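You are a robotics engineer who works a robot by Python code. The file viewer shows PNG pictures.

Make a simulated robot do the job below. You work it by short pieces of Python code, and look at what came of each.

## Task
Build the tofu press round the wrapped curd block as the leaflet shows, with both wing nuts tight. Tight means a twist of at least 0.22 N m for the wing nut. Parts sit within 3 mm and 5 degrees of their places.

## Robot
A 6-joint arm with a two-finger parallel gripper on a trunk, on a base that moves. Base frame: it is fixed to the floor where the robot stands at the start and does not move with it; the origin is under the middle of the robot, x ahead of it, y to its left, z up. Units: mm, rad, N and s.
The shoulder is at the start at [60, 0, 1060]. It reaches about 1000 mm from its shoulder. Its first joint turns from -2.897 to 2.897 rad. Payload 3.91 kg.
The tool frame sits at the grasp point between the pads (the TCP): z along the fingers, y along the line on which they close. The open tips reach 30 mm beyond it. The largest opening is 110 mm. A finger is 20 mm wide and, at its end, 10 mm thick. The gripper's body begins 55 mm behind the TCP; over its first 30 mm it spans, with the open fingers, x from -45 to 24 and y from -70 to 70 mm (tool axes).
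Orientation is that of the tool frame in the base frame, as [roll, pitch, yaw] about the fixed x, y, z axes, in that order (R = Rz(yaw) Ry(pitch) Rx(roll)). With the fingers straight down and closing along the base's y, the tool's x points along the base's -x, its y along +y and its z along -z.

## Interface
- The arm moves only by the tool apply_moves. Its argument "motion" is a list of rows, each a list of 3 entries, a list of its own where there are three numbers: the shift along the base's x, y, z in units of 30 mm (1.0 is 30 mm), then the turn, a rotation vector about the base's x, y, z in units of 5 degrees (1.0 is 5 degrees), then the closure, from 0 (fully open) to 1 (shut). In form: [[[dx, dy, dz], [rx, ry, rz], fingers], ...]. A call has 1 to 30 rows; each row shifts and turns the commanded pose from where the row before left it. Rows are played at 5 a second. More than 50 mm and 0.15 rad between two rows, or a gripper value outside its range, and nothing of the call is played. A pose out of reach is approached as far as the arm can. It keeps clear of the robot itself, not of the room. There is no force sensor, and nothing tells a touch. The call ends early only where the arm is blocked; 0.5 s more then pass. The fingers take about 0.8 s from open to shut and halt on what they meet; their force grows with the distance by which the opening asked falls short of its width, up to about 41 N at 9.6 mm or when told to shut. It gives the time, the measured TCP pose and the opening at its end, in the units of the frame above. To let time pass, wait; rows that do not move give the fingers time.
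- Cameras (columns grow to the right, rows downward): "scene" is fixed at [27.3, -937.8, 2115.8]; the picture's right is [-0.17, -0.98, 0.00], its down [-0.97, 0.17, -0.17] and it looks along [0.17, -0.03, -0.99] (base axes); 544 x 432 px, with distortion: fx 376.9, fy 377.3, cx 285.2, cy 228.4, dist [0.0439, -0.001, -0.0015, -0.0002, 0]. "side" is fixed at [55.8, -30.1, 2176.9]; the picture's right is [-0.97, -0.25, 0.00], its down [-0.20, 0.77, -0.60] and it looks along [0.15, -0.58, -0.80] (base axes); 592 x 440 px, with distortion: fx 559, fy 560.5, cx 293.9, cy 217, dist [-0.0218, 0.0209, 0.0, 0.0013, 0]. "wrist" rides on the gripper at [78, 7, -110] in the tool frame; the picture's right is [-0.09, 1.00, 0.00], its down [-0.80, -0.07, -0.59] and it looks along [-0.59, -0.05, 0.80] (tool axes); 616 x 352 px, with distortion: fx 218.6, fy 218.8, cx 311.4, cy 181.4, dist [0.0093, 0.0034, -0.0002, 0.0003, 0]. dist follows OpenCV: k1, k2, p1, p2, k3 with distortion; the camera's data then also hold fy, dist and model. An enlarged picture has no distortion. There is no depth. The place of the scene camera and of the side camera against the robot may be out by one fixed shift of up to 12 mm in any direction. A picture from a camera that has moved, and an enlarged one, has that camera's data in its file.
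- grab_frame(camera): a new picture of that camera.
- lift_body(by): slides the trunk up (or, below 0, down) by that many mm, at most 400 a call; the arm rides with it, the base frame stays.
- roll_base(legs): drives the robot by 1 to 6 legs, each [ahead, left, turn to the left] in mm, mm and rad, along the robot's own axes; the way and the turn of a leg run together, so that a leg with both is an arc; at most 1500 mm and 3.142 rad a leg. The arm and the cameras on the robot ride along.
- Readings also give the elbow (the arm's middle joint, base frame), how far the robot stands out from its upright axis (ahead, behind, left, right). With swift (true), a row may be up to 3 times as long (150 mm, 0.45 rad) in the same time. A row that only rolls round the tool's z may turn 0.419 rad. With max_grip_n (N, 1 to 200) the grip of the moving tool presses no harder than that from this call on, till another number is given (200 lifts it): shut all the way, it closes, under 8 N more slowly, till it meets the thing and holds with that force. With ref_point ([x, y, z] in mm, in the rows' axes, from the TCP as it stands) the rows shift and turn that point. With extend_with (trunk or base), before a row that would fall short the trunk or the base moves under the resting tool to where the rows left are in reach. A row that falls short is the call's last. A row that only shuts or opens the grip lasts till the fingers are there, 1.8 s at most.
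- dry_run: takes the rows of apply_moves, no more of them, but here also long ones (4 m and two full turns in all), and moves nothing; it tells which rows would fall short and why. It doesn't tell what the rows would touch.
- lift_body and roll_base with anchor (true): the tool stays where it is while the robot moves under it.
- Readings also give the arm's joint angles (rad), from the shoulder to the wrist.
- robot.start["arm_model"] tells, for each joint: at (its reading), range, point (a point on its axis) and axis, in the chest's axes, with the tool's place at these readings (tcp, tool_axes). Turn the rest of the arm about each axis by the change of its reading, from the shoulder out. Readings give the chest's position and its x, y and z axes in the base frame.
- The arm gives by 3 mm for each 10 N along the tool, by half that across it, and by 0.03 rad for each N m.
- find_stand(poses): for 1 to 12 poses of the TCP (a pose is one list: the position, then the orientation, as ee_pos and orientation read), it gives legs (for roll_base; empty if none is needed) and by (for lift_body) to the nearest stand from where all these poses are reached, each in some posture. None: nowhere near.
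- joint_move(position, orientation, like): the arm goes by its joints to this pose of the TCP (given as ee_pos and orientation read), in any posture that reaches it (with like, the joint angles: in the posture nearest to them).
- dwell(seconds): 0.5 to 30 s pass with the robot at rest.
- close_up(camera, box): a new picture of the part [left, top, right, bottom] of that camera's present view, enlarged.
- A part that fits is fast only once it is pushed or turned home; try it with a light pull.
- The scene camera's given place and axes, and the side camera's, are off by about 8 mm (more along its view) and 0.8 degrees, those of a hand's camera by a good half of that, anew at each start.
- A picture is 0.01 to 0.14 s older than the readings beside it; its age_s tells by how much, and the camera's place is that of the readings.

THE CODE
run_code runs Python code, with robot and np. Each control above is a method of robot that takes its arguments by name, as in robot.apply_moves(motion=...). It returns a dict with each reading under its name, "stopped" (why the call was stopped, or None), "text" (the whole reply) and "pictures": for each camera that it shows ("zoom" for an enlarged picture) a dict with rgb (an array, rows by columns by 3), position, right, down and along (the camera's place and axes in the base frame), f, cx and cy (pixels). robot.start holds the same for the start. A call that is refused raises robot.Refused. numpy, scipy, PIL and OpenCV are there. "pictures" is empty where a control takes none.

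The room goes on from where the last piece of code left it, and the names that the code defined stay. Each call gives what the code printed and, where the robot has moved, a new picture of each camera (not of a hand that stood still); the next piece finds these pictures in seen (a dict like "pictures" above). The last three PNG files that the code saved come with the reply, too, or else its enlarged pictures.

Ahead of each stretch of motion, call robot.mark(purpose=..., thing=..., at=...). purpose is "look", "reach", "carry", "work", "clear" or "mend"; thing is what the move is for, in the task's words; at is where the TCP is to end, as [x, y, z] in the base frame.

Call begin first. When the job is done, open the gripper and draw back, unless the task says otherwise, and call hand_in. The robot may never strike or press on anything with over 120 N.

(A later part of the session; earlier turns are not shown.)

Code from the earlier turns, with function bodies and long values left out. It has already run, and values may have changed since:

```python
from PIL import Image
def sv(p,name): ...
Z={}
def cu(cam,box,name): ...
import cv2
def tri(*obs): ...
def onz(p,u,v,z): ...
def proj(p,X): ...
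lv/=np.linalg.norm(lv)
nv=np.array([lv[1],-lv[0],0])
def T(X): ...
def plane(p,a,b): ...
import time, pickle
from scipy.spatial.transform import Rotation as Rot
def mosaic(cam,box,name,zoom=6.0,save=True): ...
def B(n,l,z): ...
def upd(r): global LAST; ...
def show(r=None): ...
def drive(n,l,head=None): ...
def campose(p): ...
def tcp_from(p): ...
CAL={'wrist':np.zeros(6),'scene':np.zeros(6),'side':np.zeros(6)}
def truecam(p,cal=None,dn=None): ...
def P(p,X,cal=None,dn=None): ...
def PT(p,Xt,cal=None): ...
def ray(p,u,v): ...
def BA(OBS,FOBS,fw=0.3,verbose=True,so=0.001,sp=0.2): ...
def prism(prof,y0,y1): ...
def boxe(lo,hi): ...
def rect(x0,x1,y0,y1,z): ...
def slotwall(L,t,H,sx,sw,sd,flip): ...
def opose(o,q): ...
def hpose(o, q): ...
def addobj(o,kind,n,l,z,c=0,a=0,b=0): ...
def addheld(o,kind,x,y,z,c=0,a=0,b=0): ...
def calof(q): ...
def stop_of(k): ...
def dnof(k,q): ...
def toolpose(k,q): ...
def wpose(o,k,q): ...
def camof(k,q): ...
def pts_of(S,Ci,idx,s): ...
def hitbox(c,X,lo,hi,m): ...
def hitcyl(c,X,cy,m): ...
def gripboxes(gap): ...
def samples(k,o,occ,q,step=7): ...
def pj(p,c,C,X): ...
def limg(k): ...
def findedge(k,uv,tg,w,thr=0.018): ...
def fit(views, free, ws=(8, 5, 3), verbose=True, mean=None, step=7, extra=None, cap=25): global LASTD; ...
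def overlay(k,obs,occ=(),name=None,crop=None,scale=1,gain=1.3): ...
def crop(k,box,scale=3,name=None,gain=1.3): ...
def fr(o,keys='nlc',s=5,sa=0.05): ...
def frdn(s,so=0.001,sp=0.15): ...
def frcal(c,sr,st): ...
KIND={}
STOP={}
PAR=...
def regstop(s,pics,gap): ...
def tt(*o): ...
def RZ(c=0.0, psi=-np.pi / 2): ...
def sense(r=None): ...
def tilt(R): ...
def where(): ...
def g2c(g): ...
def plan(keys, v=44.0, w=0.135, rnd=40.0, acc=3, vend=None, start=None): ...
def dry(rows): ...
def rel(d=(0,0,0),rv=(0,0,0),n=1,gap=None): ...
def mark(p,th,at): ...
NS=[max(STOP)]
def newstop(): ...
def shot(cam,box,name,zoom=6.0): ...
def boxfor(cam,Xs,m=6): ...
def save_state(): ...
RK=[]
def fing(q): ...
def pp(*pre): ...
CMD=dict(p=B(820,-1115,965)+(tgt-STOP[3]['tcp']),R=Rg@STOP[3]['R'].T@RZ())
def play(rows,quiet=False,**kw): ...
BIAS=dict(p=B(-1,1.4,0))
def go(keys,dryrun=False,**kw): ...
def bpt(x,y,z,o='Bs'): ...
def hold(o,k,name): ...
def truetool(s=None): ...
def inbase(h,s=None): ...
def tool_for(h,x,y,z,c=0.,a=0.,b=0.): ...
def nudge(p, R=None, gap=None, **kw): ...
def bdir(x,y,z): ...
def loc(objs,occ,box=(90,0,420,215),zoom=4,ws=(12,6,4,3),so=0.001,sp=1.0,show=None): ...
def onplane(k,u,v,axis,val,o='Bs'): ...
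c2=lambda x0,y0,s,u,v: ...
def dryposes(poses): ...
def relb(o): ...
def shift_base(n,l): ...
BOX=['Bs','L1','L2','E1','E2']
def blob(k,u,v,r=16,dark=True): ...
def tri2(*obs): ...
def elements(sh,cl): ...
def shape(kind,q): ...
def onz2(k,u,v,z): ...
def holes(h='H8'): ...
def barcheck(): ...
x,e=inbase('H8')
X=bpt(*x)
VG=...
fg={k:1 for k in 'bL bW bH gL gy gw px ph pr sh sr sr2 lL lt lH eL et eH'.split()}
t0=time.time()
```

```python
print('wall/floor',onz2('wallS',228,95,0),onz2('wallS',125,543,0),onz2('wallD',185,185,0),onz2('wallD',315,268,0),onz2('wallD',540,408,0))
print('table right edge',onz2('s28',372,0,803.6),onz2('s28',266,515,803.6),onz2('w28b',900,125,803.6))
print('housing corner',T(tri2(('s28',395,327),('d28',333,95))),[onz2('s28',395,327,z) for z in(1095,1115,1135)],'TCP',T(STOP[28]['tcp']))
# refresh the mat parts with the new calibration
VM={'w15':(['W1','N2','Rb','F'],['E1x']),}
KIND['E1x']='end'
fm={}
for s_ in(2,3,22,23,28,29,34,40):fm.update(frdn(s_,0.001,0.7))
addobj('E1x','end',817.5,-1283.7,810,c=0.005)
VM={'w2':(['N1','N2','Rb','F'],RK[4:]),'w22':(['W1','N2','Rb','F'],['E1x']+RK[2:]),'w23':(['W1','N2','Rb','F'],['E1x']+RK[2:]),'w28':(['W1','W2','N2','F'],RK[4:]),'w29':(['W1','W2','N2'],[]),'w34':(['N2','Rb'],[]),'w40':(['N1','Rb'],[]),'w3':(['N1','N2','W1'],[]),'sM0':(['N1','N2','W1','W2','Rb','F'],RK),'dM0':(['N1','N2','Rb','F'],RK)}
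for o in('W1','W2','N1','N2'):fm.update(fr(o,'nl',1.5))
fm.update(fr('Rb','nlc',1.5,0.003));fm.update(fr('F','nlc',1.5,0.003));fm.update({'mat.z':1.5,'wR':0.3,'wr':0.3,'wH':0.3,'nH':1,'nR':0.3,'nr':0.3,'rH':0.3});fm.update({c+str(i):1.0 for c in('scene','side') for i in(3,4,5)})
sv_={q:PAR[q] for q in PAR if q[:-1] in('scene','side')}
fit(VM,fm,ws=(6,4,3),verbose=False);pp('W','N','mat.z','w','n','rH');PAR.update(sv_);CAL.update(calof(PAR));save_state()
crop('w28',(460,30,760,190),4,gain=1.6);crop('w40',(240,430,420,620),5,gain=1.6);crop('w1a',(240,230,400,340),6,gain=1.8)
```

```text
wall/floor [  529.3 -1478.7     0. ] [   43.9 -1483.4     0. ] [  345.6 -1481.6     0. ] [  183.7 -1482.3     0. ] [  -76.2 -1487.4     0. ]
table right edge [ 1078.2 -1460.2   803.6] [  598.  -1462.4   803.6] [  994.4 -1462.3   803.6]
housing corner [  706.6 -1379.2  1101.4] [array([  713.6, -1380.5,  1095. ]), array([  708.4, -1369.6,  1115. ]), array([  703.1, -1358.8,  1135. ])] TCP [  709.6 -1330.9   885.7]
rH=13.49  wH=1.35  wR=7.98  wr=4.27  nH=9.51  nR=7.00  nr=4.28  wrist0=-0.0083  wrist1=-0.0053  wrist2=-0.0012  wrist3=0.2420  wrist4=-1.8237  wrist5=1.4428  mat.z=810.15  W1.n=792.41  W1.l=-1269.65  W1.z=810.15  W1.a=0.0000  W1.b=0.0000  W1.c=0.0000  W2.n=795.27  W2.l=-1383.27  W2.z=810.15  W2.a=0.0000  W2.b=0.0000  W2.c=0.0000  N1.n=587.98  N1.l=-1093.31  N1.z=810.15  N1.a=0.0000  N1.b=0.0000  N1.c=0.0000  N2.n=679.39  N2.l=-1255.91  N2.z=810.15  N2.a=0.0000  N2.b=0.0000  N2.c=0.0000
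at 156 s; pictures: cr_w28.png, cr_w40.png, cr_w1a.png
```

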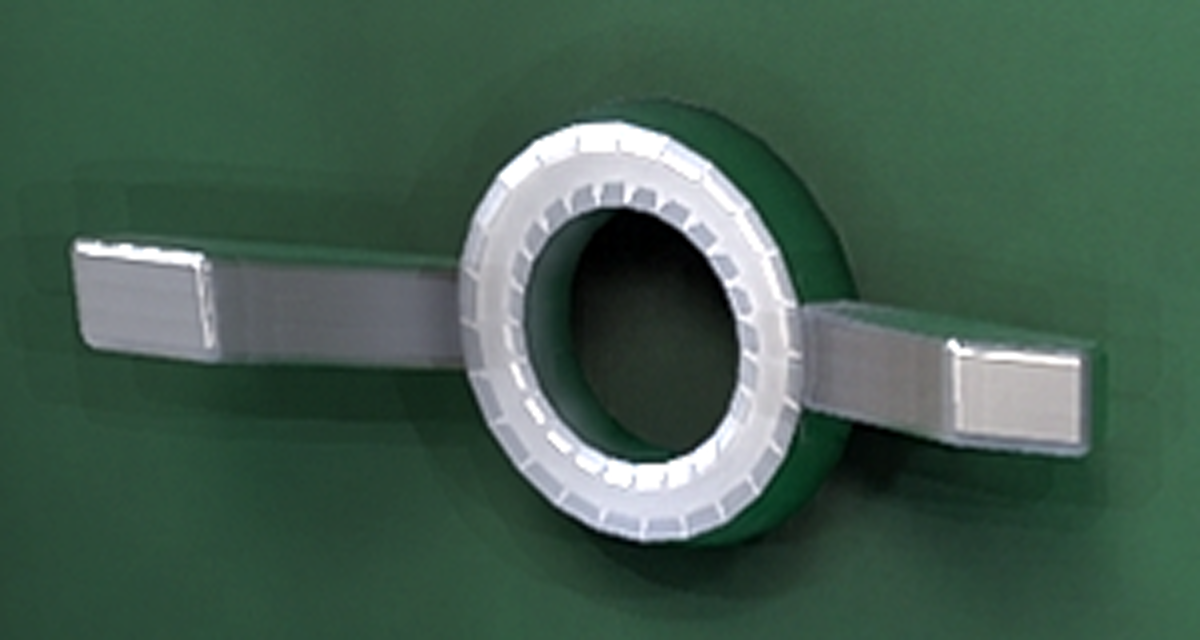

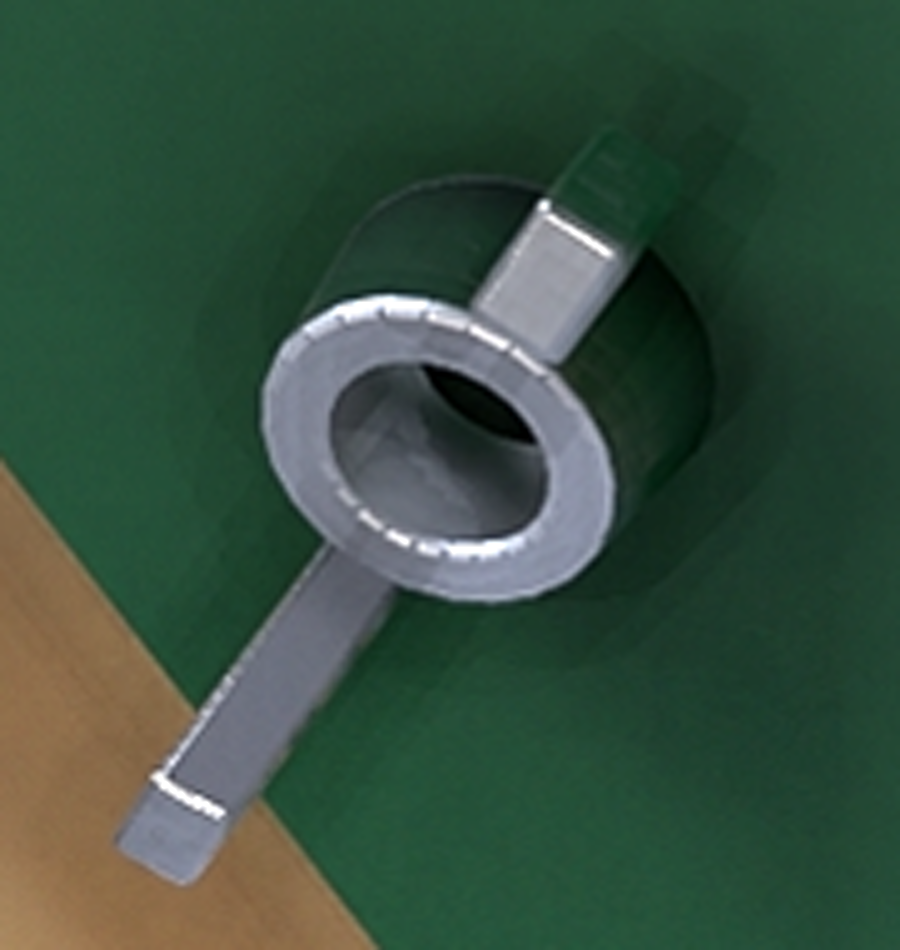

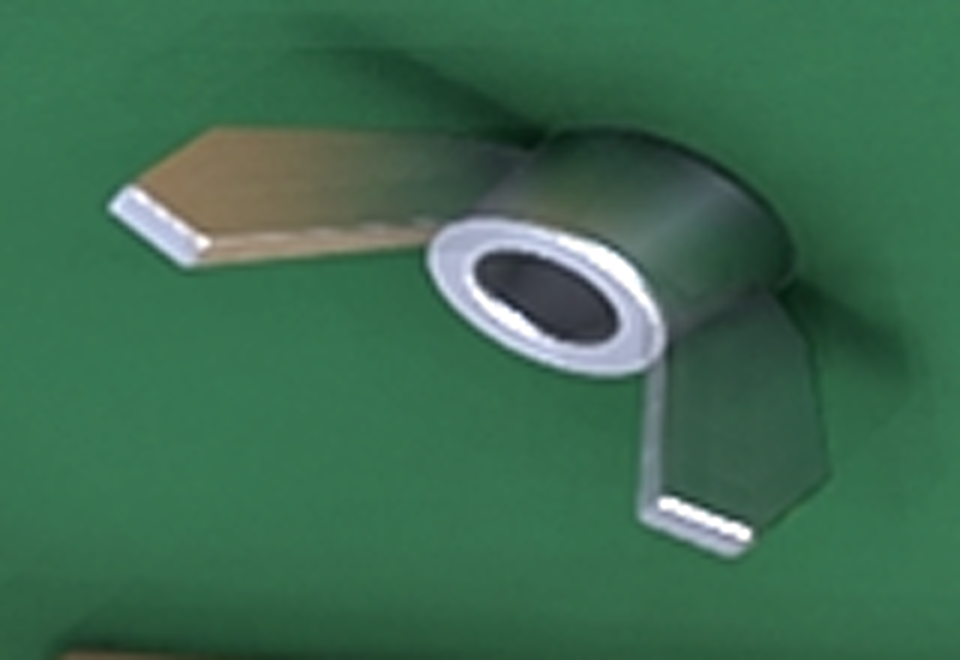

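```python
here=CMD['p']+BIAS['p']
mark('clear','bar',here+[0,0,60])
play(rel((0,0,1.2),gap=42),quiet=True)
BM=B(-0.7,-0.8,2.0);BIAS['p']=BM
tgt=B(PAR['W1.n'],PAR['W1.l'],PAR['mat.z']+30);Rg=Rot.from_rotvec(B(0.004,0,0)).as_matrix()@RZ(0.005+0.004,0)
here=CMD['p']+BIAS['p']
mark('reach','washer',tgt)
keys=[([here[0],here[1],1000],),(B(790,-1150,975),Rg,26),(tgt+B(0,0,75),),(tgt+B(0,0,18),)]
go(keys,dryrun=True,rnd=[25,60,25],v=[44,49,44,24],acc=2.5)
r=go(keys,rnd=[25,60,25],v=[44,49,44,24],acc=2.5)
def wloc(o,box=(255,100,365,205),zoom=6,pri=0.05):
    # place of a small part against the hand, from the wrist picture alone
    s=newstop();k='w%d'%s;mosaic('wrist',list(box),k,zoom,save=False)['stop']=s
    fit({k:([o],[])},{'dn%d.3'%s:3,'dn%d.4'%s:3,'dn%d.5'%s:0.8},ws=(30,14,6,3),verbose=True,step=5)
    Rt,t_=truetool();R_,tt_=opose(o,PAR);e=t_-CMD['p']
    print('true',T(t_),'true-cmd',T(e),o,'in tool frame',(Rt.T@(tt_-t_)).round(2));return k
k=wloc('W1');overlay(k,['W1'],scale=1.5)
```

```text
27 rows: every row is in reach
t 163.1 TCP [  792.71 -1268.6    860.48] read [  790.  -1269.1   859.7] yaw,lean n,l [1.575  0.0026 0.0034] gap 25.9 q [0.717, 1.307, 0.0, 0.564, 0.003, 1.271, -0.723] chest 1059.3 stop None
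   meas-cmd [-0.4   0.25  4.33] rot about n,l,z [-0.0006 -0.0026 -0.0048]
w52 (629, 659, 3) 4 tiles
dn52.3=1.02(0.34)  dn52.4=0.03(0.28)  dn52.5=0.04(0.79)
res w52/W1:26,0.72
true [  793.6 -1268.1   860.5] true-cmd [0.5 0.7 4.4] W1 in tool frame [ 1.34 -1.69 50.36]
at 163 s; pictures: scene, wrist, side, ov_w52.png
```

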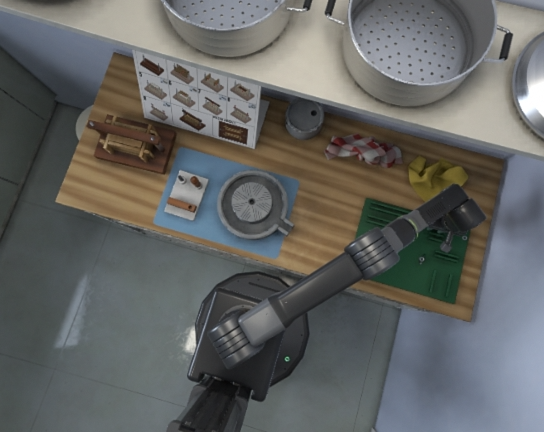

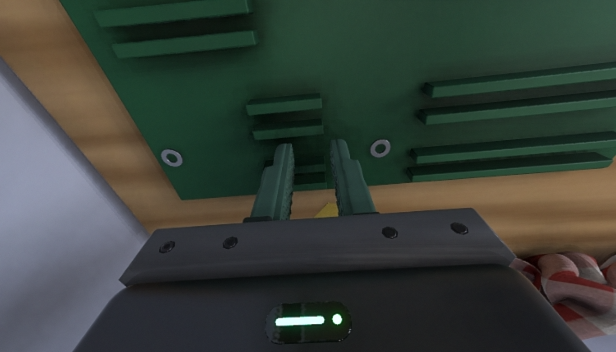

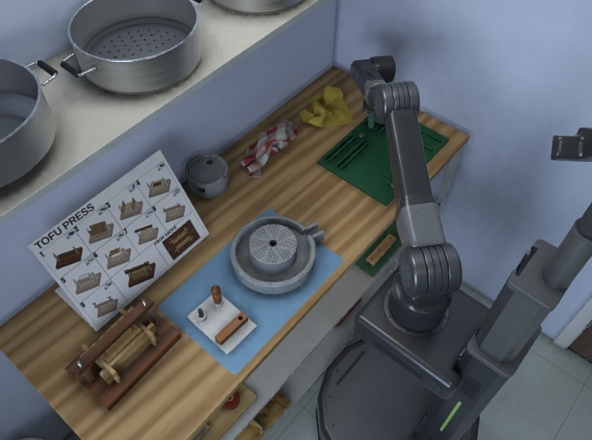

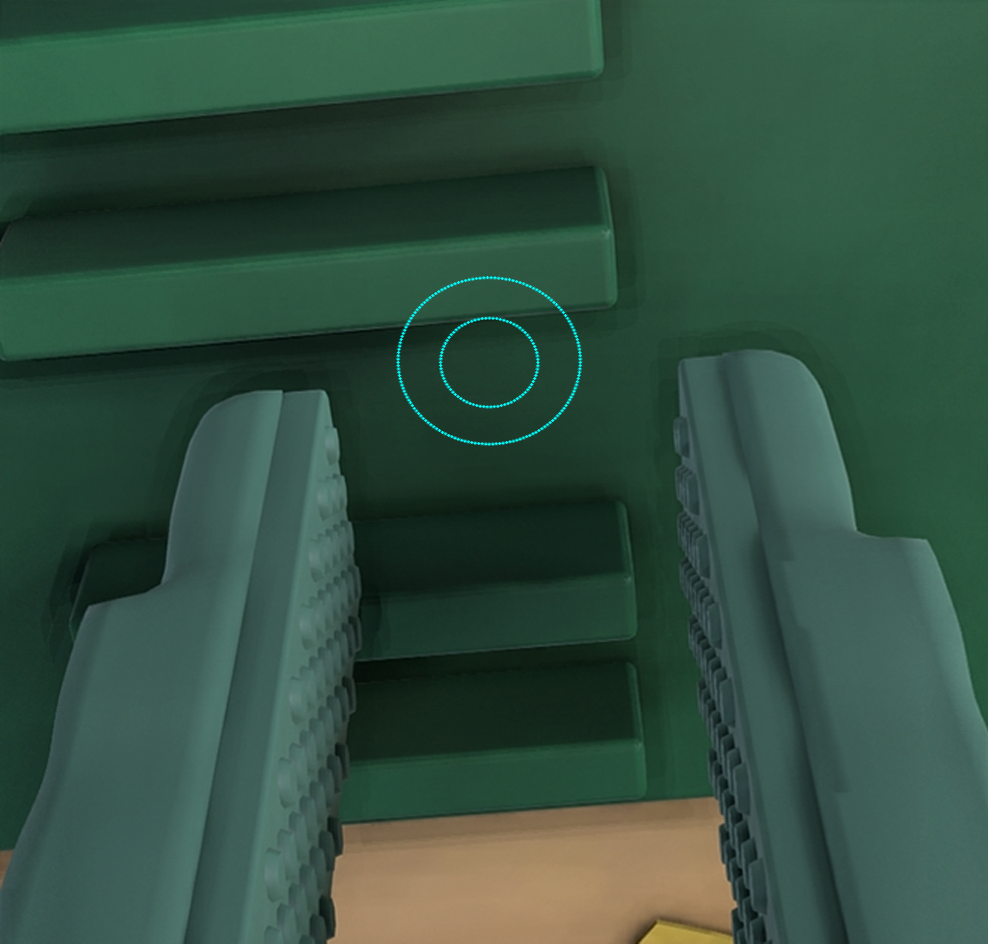

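```python
s=NS[0]
for i in(3,4,5):PAR['dn%d.%d'%(s,i)]=0.
shot('wrist',[140,80,480,210],'w52b',zoom=4)
shot('scene',[342,190,480,308],'s52');shot('side',[312,96,454,210],'d52')
pw=dict(seen['wrist'],cam='wrist');Z['tmp']=pw;pw['stop']=s
print(onz2('tmp',380,148,811.7),onz2('tmp',171,158,811.7))
overlay('w52b',['W1','W2']);overlay('s52',['W1','W2','N1','N2'])
```

```text
w52b (520, 1352, 3) 6 tiles
s52 (706, 817, 3) 4 tiles
d52 (688, 853, 3) 4 tiles
[  803.2 -1213.7   811.7] [  797.1 -1385.    811.7]
at 163 s; pictures: d52.png, ov_w52b.png, ov_s52.png
```

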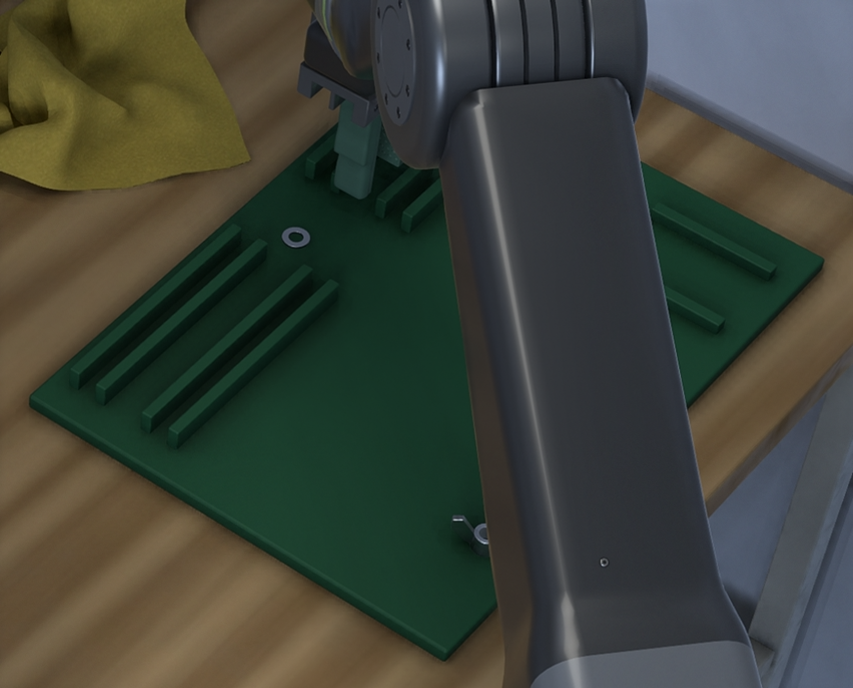

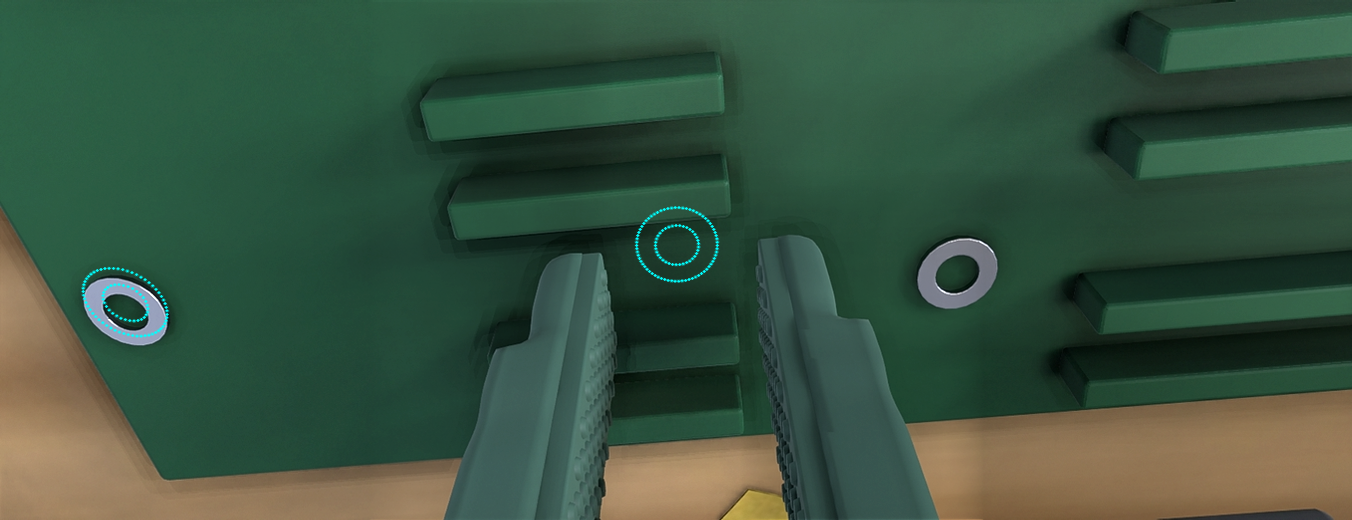

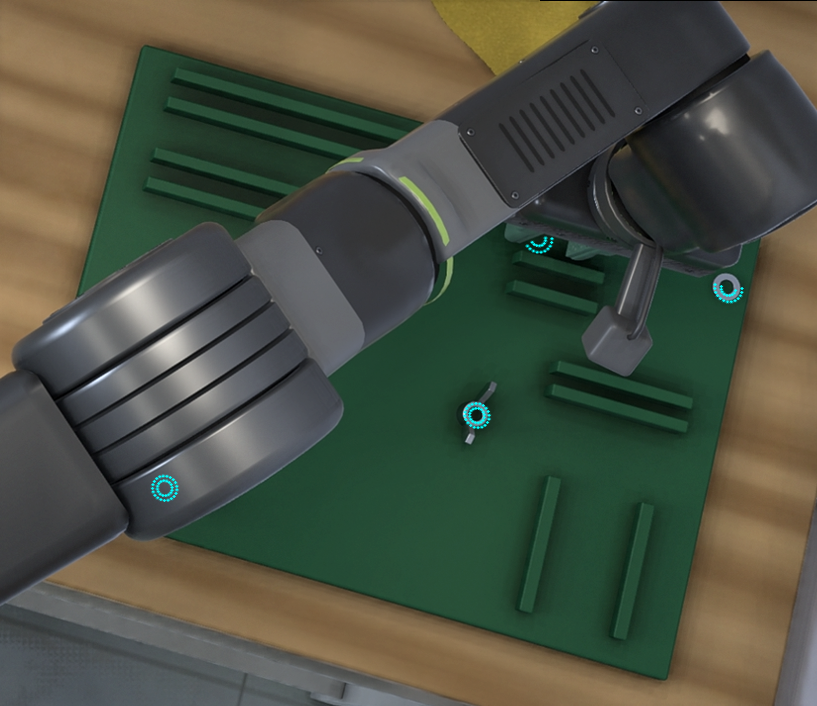

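```python
fit({'w52b':(['W2'],[])},{'dn%d.3'%s:3,'dn%d.4'%s:3,'dn%d.5'%s:0.8},ws=(14,8,3))
X=onz2('w52b',958,273,811.6);PAR['W1.n'],PAR['W1.l']=X[0],X[1]
fit({'w52b':(['W1'],[])},fr('W1','nl',2),ws=(6,3))
BM=B(-0.7,-0.8,2.4);BIAS['p']=BM
tgt=B(PAR['W1.n'],PAR['W1.l'],PAR['mat.z']+30);Rg=Rot.from_rotvec(B(0.004,0,0)).as_matrix()@RZ(0.005)
mark('reach','washer',tgt)
r=go([(tgt+B(-4,-28,28),Rot.from_rotvec(B(0.004,0,0)).as_matrix()@RZ(0,-np.pi/4),28),(tgt+B(0,0,17),Rg)],rnd=[14],w=0.2*0.7,acc=2)
k=wloc('W1');overlay(k,['W1'],scale=1.5)
```

```text
dn52.3=-1.47(0.13)  dn52.4=1.54(0.65)  dn52.5=-0.29(0.70)
res w52b/W2:89,0.17
W1.n=801.75(0.09)  W1.l=-1212.82(0.09)
res w52b/W1:101,0.21
t 166.2 TCP [  799.52 -1211.94   858.39] read [  799.2 -1212.5   857.5] yaw,lean n,l [ 0.0029 -0.0034  0.0018] gap 27.8 q [0.649, 1.225, 0.0, 0.749, 0.0, 1.169, 0.92] chest 1059.3 stop None
   meas-cmd [-2.93  0.08  3.64] rot about n,l,z [-0.0022  0.0034 -0.0021]
w53 (629, 659, 3) 4 tiles
dn53.3=0.28(0.16)  dn53.4=0.12(0.28)  dn53.5=-0.27(0.62)
res w53/W1:229,0.16
true [  799.7 -1211.7   858.1] true-cmd [-2.7  0.3  3.4] W1 in tool frame [-1.2   2.19 47.96]
at 166 s; pictures: scene, wrist, side, ov_w53.png
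```

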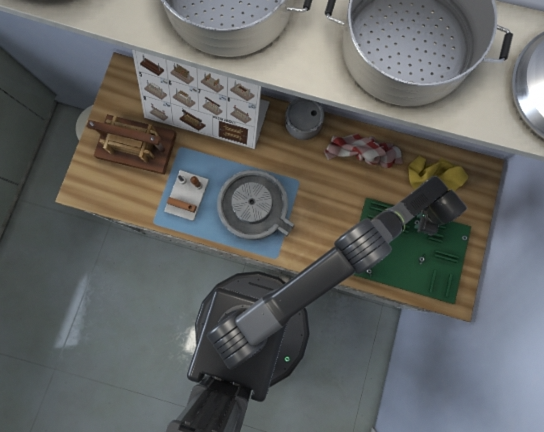

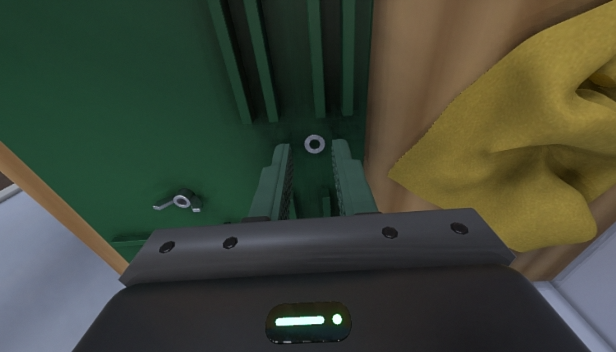

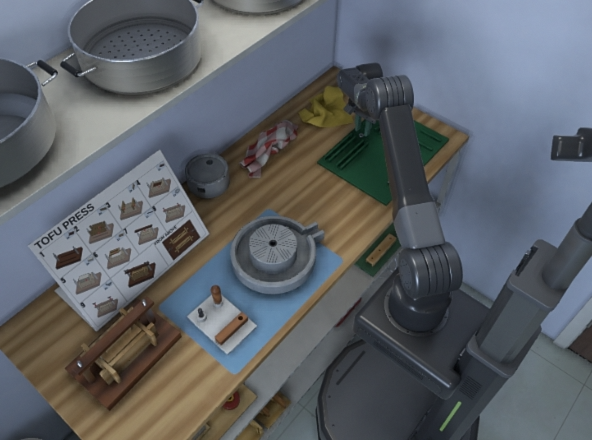

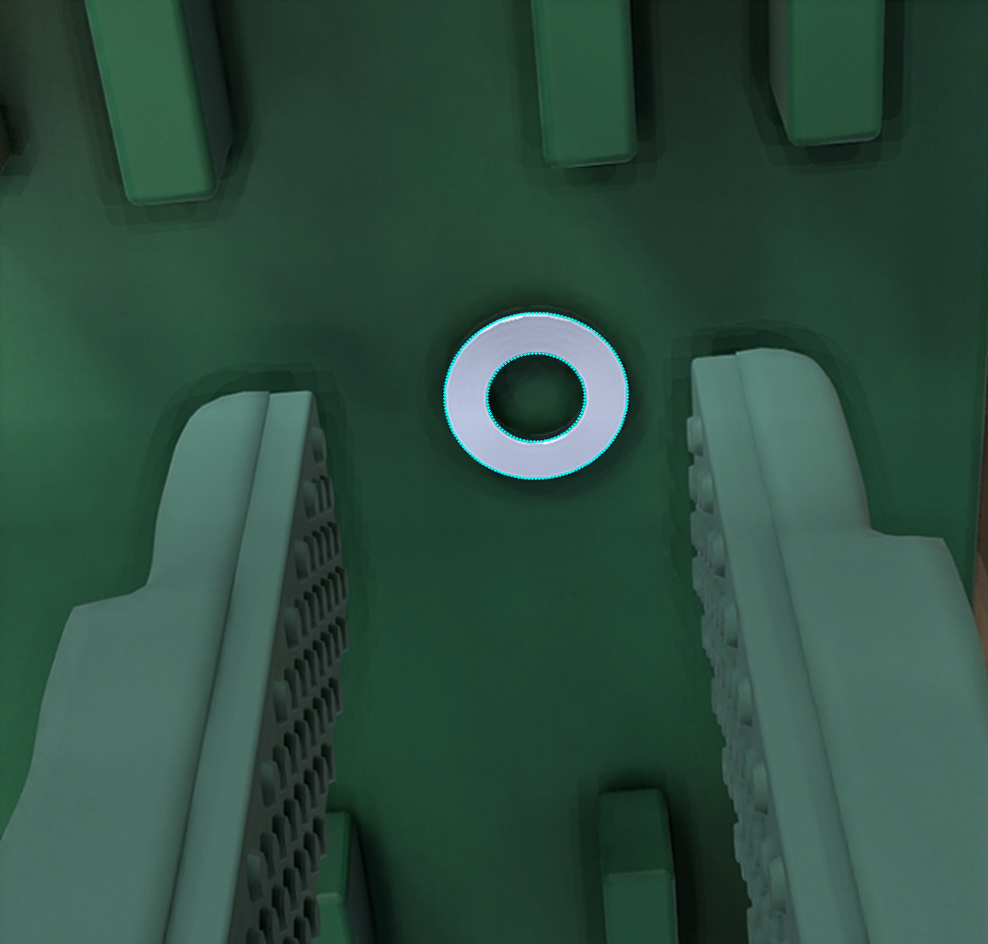

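```python
r=play(rel((1.7,-1.0,-7),gap=24)+rel((0,0,-7),gap=23)+rel((0,0,-3.5))+rel((0,0,-1.5)))
k=wloc('W1',box=(260,120,362,200));overlay(k,['W1'],scale=1.5)
```

```text
t 167.4 TCP [  802.19 -1212.67   840.87] read [  801.9 -1214.4   840.1] yaw,lean n,l [ 0.0027 -0.0049  0.0047] gap 27.8 q [0.649, 1.26, 0.0, 0.731, 0.002, 1.155, 0.922] chest 1059.4 stop None
   meas-cmd [-1.96  0.34  5.12] rot about n,l,z [ 0.0007  0.0049 -0.0023]
w54 (480, 615, 3) 2 tiles
dn54.3=-0.06(0.17)  dn54.4=0.03(0.28)  dn54.5=-0.43(0.57)
res w54/W1:252,0.23
true [  802.1 -1212.7   840.4] true-cmd [-2.   0.3  4.7] W1 in tool frame [-0.28 -0.23 30.29]
at 167 s; pictures: scene, wrist, side, ov_w54.png
```

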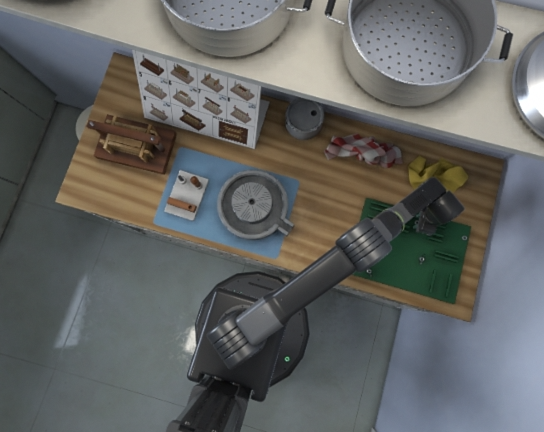

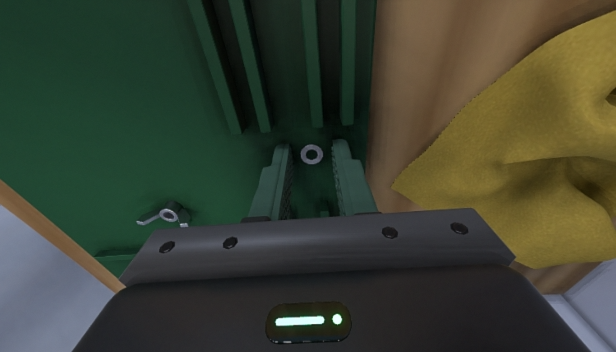

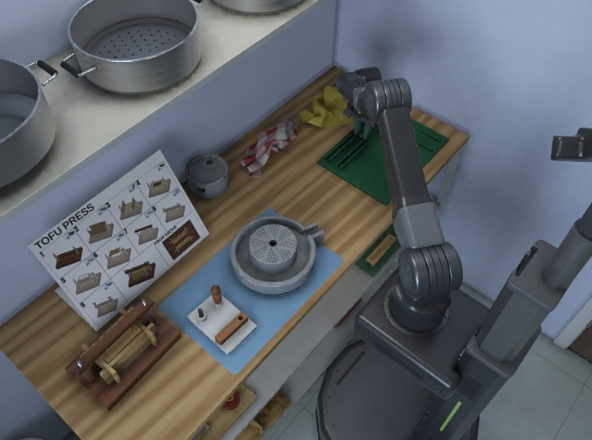

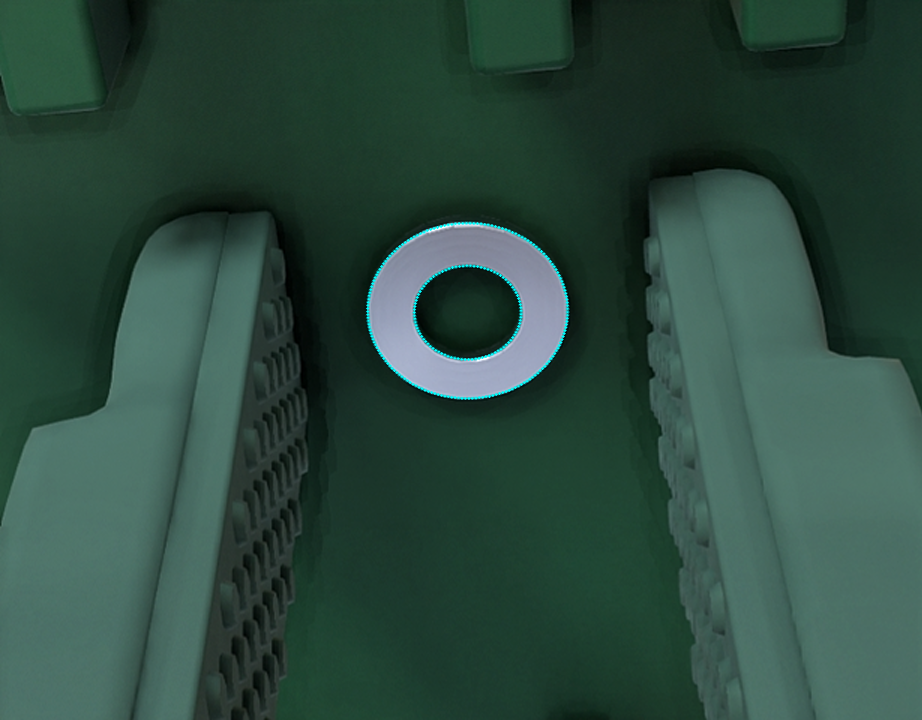

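```python
r=play(rel(gap=0),max_grip_n=12)
s=newstop();k='w%d'%s;mosaic('wrist',[260,120,362,200],k,6,save=False)['stop']=s
addheld('H9','washer',-0.3,0,30.3)
fit({k:(['H9'],[])},{'H9.x':2,'H9.y':1,'H9.z':0.5},ws=(14,6,3),step=5);overlay(k,['H9'],scale=1.5)
```

```text
t 169.2 TCP [  802.36 -1212.77   839.76] read [  801.8 -1214.1   840. ] yaw,lean n,l [ 0.0026 -0.0016  0.0046] gap 14.7 q [0.649, 1.257, 0.0, 0.737, 0.003, 1.148, 0.918] chest 1059.3 stop None
   meas-cmd [-1.79  0.24  4.01] rot about n,l,z [ 0.0006  0.0017 -0.0024]
w55 (480, 615, 3) 2 tiles
H9.x=-1.48(0.27)  H9.y=-0.04(0.08)  H9.z=29.92(0.47)
res w55/H9:190,0.93
at 169 s; pictures: scene, wrist, side, ov_w55.png
```

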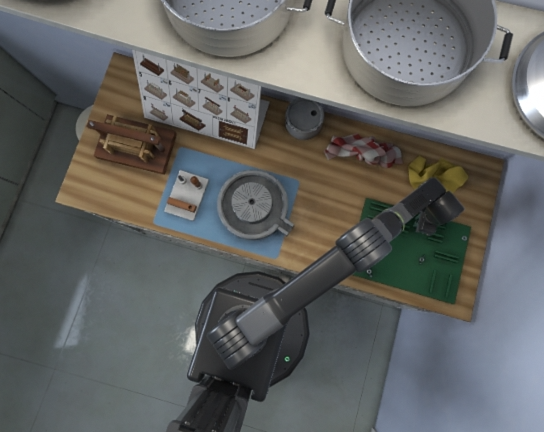

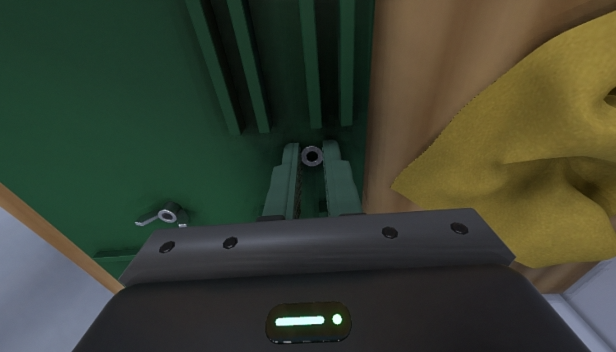

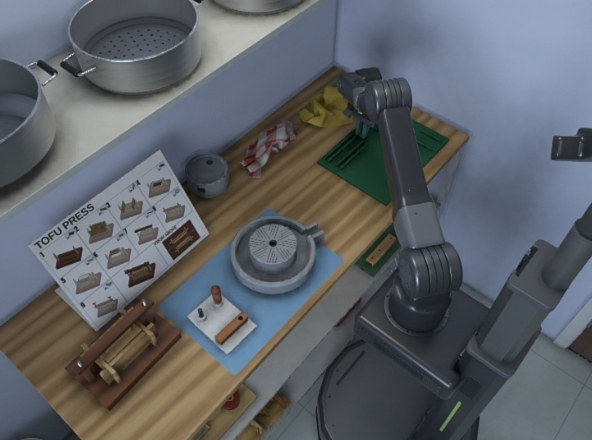

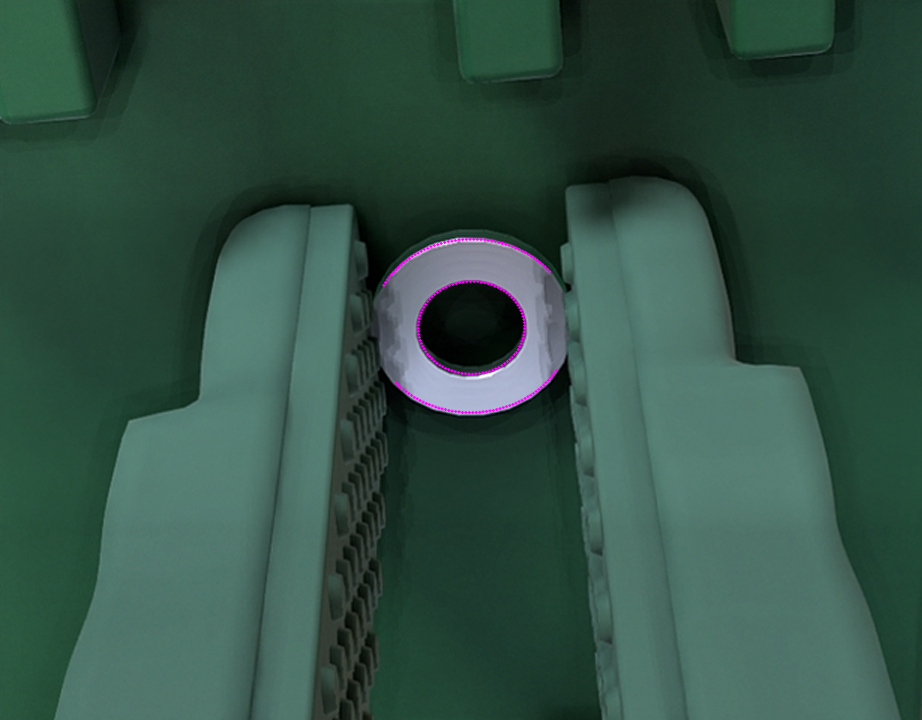

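```python
stud=lambda sg,dz=0:bpt(sg*PAR['px'],0,PAR['sh']+dz)
mark('carry','washer',stud(-1,17))
r=play(plan([(CMD['p']+[0,0,30],)],start=(CMD['p'],CMD['R']),v=16,acc=2))
s=newstop();k='w%d'%s;mosaic('wrist',[260,125,362,183],k,6,save=False)['stop']=s
fit({k:(['H9'],[])},{'H9.x':2,'H9.y':1,'H9.z':0.5,'H9.b':0.1},ws=(6,4,3),step=5);overlay(k,['H9'],crop=(220,90,410,280),scale=5);crop(k,(220,90,410,280),5,gain=1.5)
```

```text
t 170.1 TCP [  801.09 -1212.44   870.  ] read [  801.5 -1214.4   868.1] yaw,lean n,l [ 0.0028 -0.0028  0.0067] gap 14.7 q [0.649, 1.216, 0.0, 0.735, 0.003, 1.196, 0.918] chest 1059.3 stop None
   meas-cmd [-3.06  0.58  4.25] rot about n,l,z [ 0.0027  0.0028 -0.0022]
w56 (352, 615, 3) 1 tiles
H9.x=-1.54(0.29)  H9.y=-0.07(0.07)  H9.z=29.82(0.48)  H9.b=0.0466(0.0178)
res w56/H9:192,0.26
at 170 s; pictures: scene, wrist, side, ov_w56.png, cr_w56.png
```

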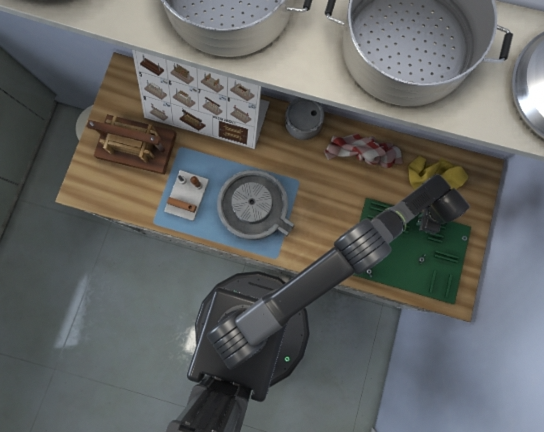

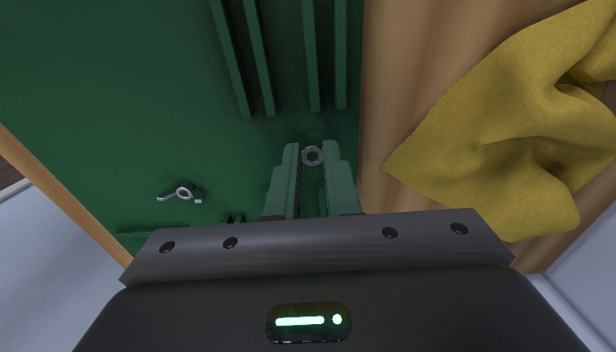

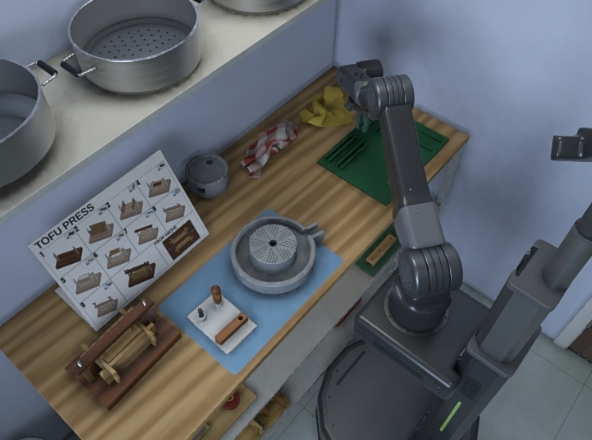

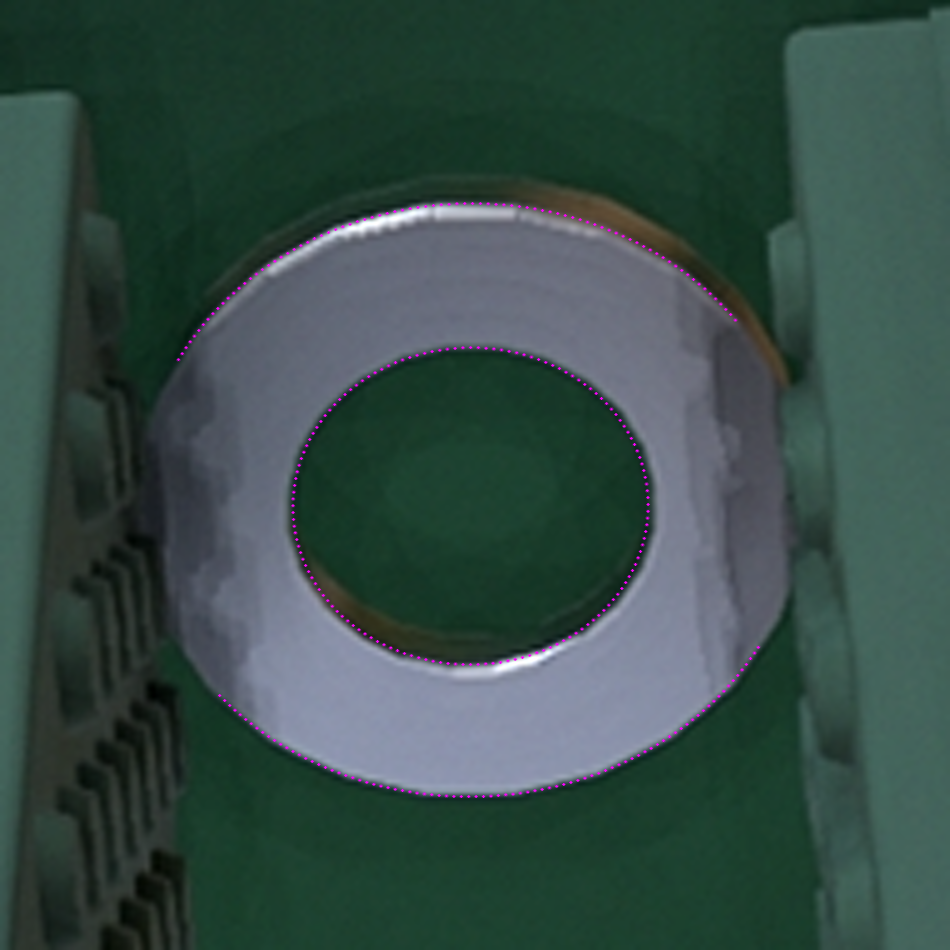

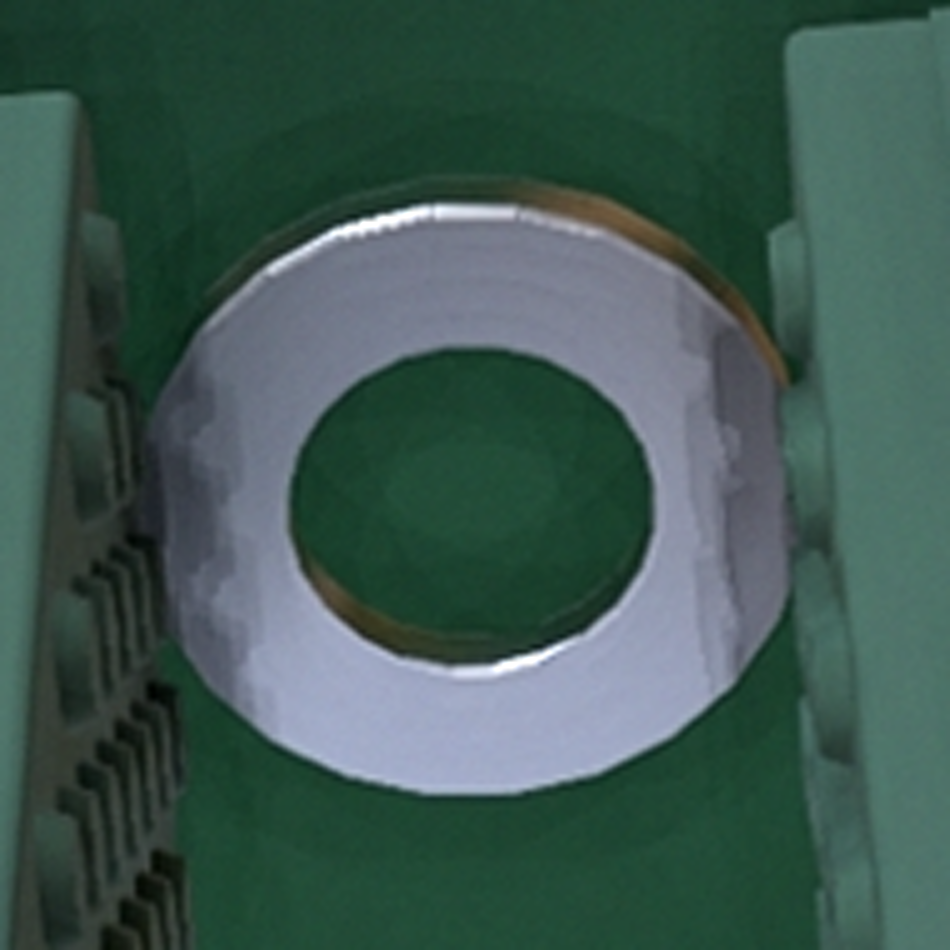

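```python
PAR['H9.b']=0.03;PAR['H9.z']=29.9
PAR['wH']=1.5
fit({k:(['H9'],[])},{'H9.x':2,'H9.y':1,'H9.z':0.1,'H9.b':0.02},ws=(4,3),step=5)
ALL=BOX+['D','R2']
for o,xx,zz in(('D',-0.5,53.9),('R2',0.2,82.5)):
    X=bpt(xx,0.2,zz);PAR[o+'.n'],PAR[o+'.l'],PAR[o+'.z']=X@nv,X@lv,X[2]
R=RZ(PAR['Bs.c']);p=stud(-1,5)-R@hpose('H9',PAR)[1]
Rc=Rot.from_rotvec(B(0.003,0,0.004)).as_matrix()@R
BP=B(-2.0,-1.2,2.8);BIAS['p']=BP
keys=[(B(800,-1190,930),),(B(790,-1000,1000),),(p+B(0,-30,24),Rc),(p,)]
r=go(keys,rnd=[25,80,16],v=[44,49,49,18],acc=2.5)
k=loc(ALL,['H9','K'],box=(200,0,420,215),zoom=4)
shot('wrist',[262,122,362,180],k+'z');overlay(k,ALL+['H9'],['K']);overlay(k+'z',ALL+['H9'],['K'],crop=(200,40,420,300),scale=4)
```

```text
H9.x=-1.50(0.08)  H9.y=-0.06(0.07)  H9.z=29.8928(0.0996)  H9.b=0.0398(0.0124)
res w56/H9:191,0.26
t 176.0 TCP [ 794.76 -273.23  977.8 ] read [ 793.3 -272.9  977. ] yaw,lean n,l [ 0.0495 -0.0005  0.0051] gap 14.7 q [-0.827, 1.049, 0.0, 0.761, 0.003, 1.326, 2.349] chest 1059.6 stop None
   meas-cmd [-2.03 -0.58  4.18] rot about n,l,z [ 0.0021  0.0005 -0.0045]
w57 (855, 877, 3) 6 tiles
dn57.0=-0.0005(0.0008)  dn57.1=-0.0017(0.0007)  dn57.2=0.0003(0.0006)  dn57.3=-0.79(0.08)  dn57.4=0.25(0.09)  dn57.5=-0.26(0.13)
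res w57/Bs:327,0.39 w57/L1:152,0.51 w57/L2:164,0.31 w57/E1:158,0.26 w57/D:126,0.26 w57/R2:275,2.15
true [ 793.94 -273.35  977.54] true-cmd [-2.84 -0.7   3.91]
w57z (352, 615, 3) 1 tiles
at 176 s; pictures: scene, wrist, side, w57z.png, ov_w57.png, ov_w57z.png
```

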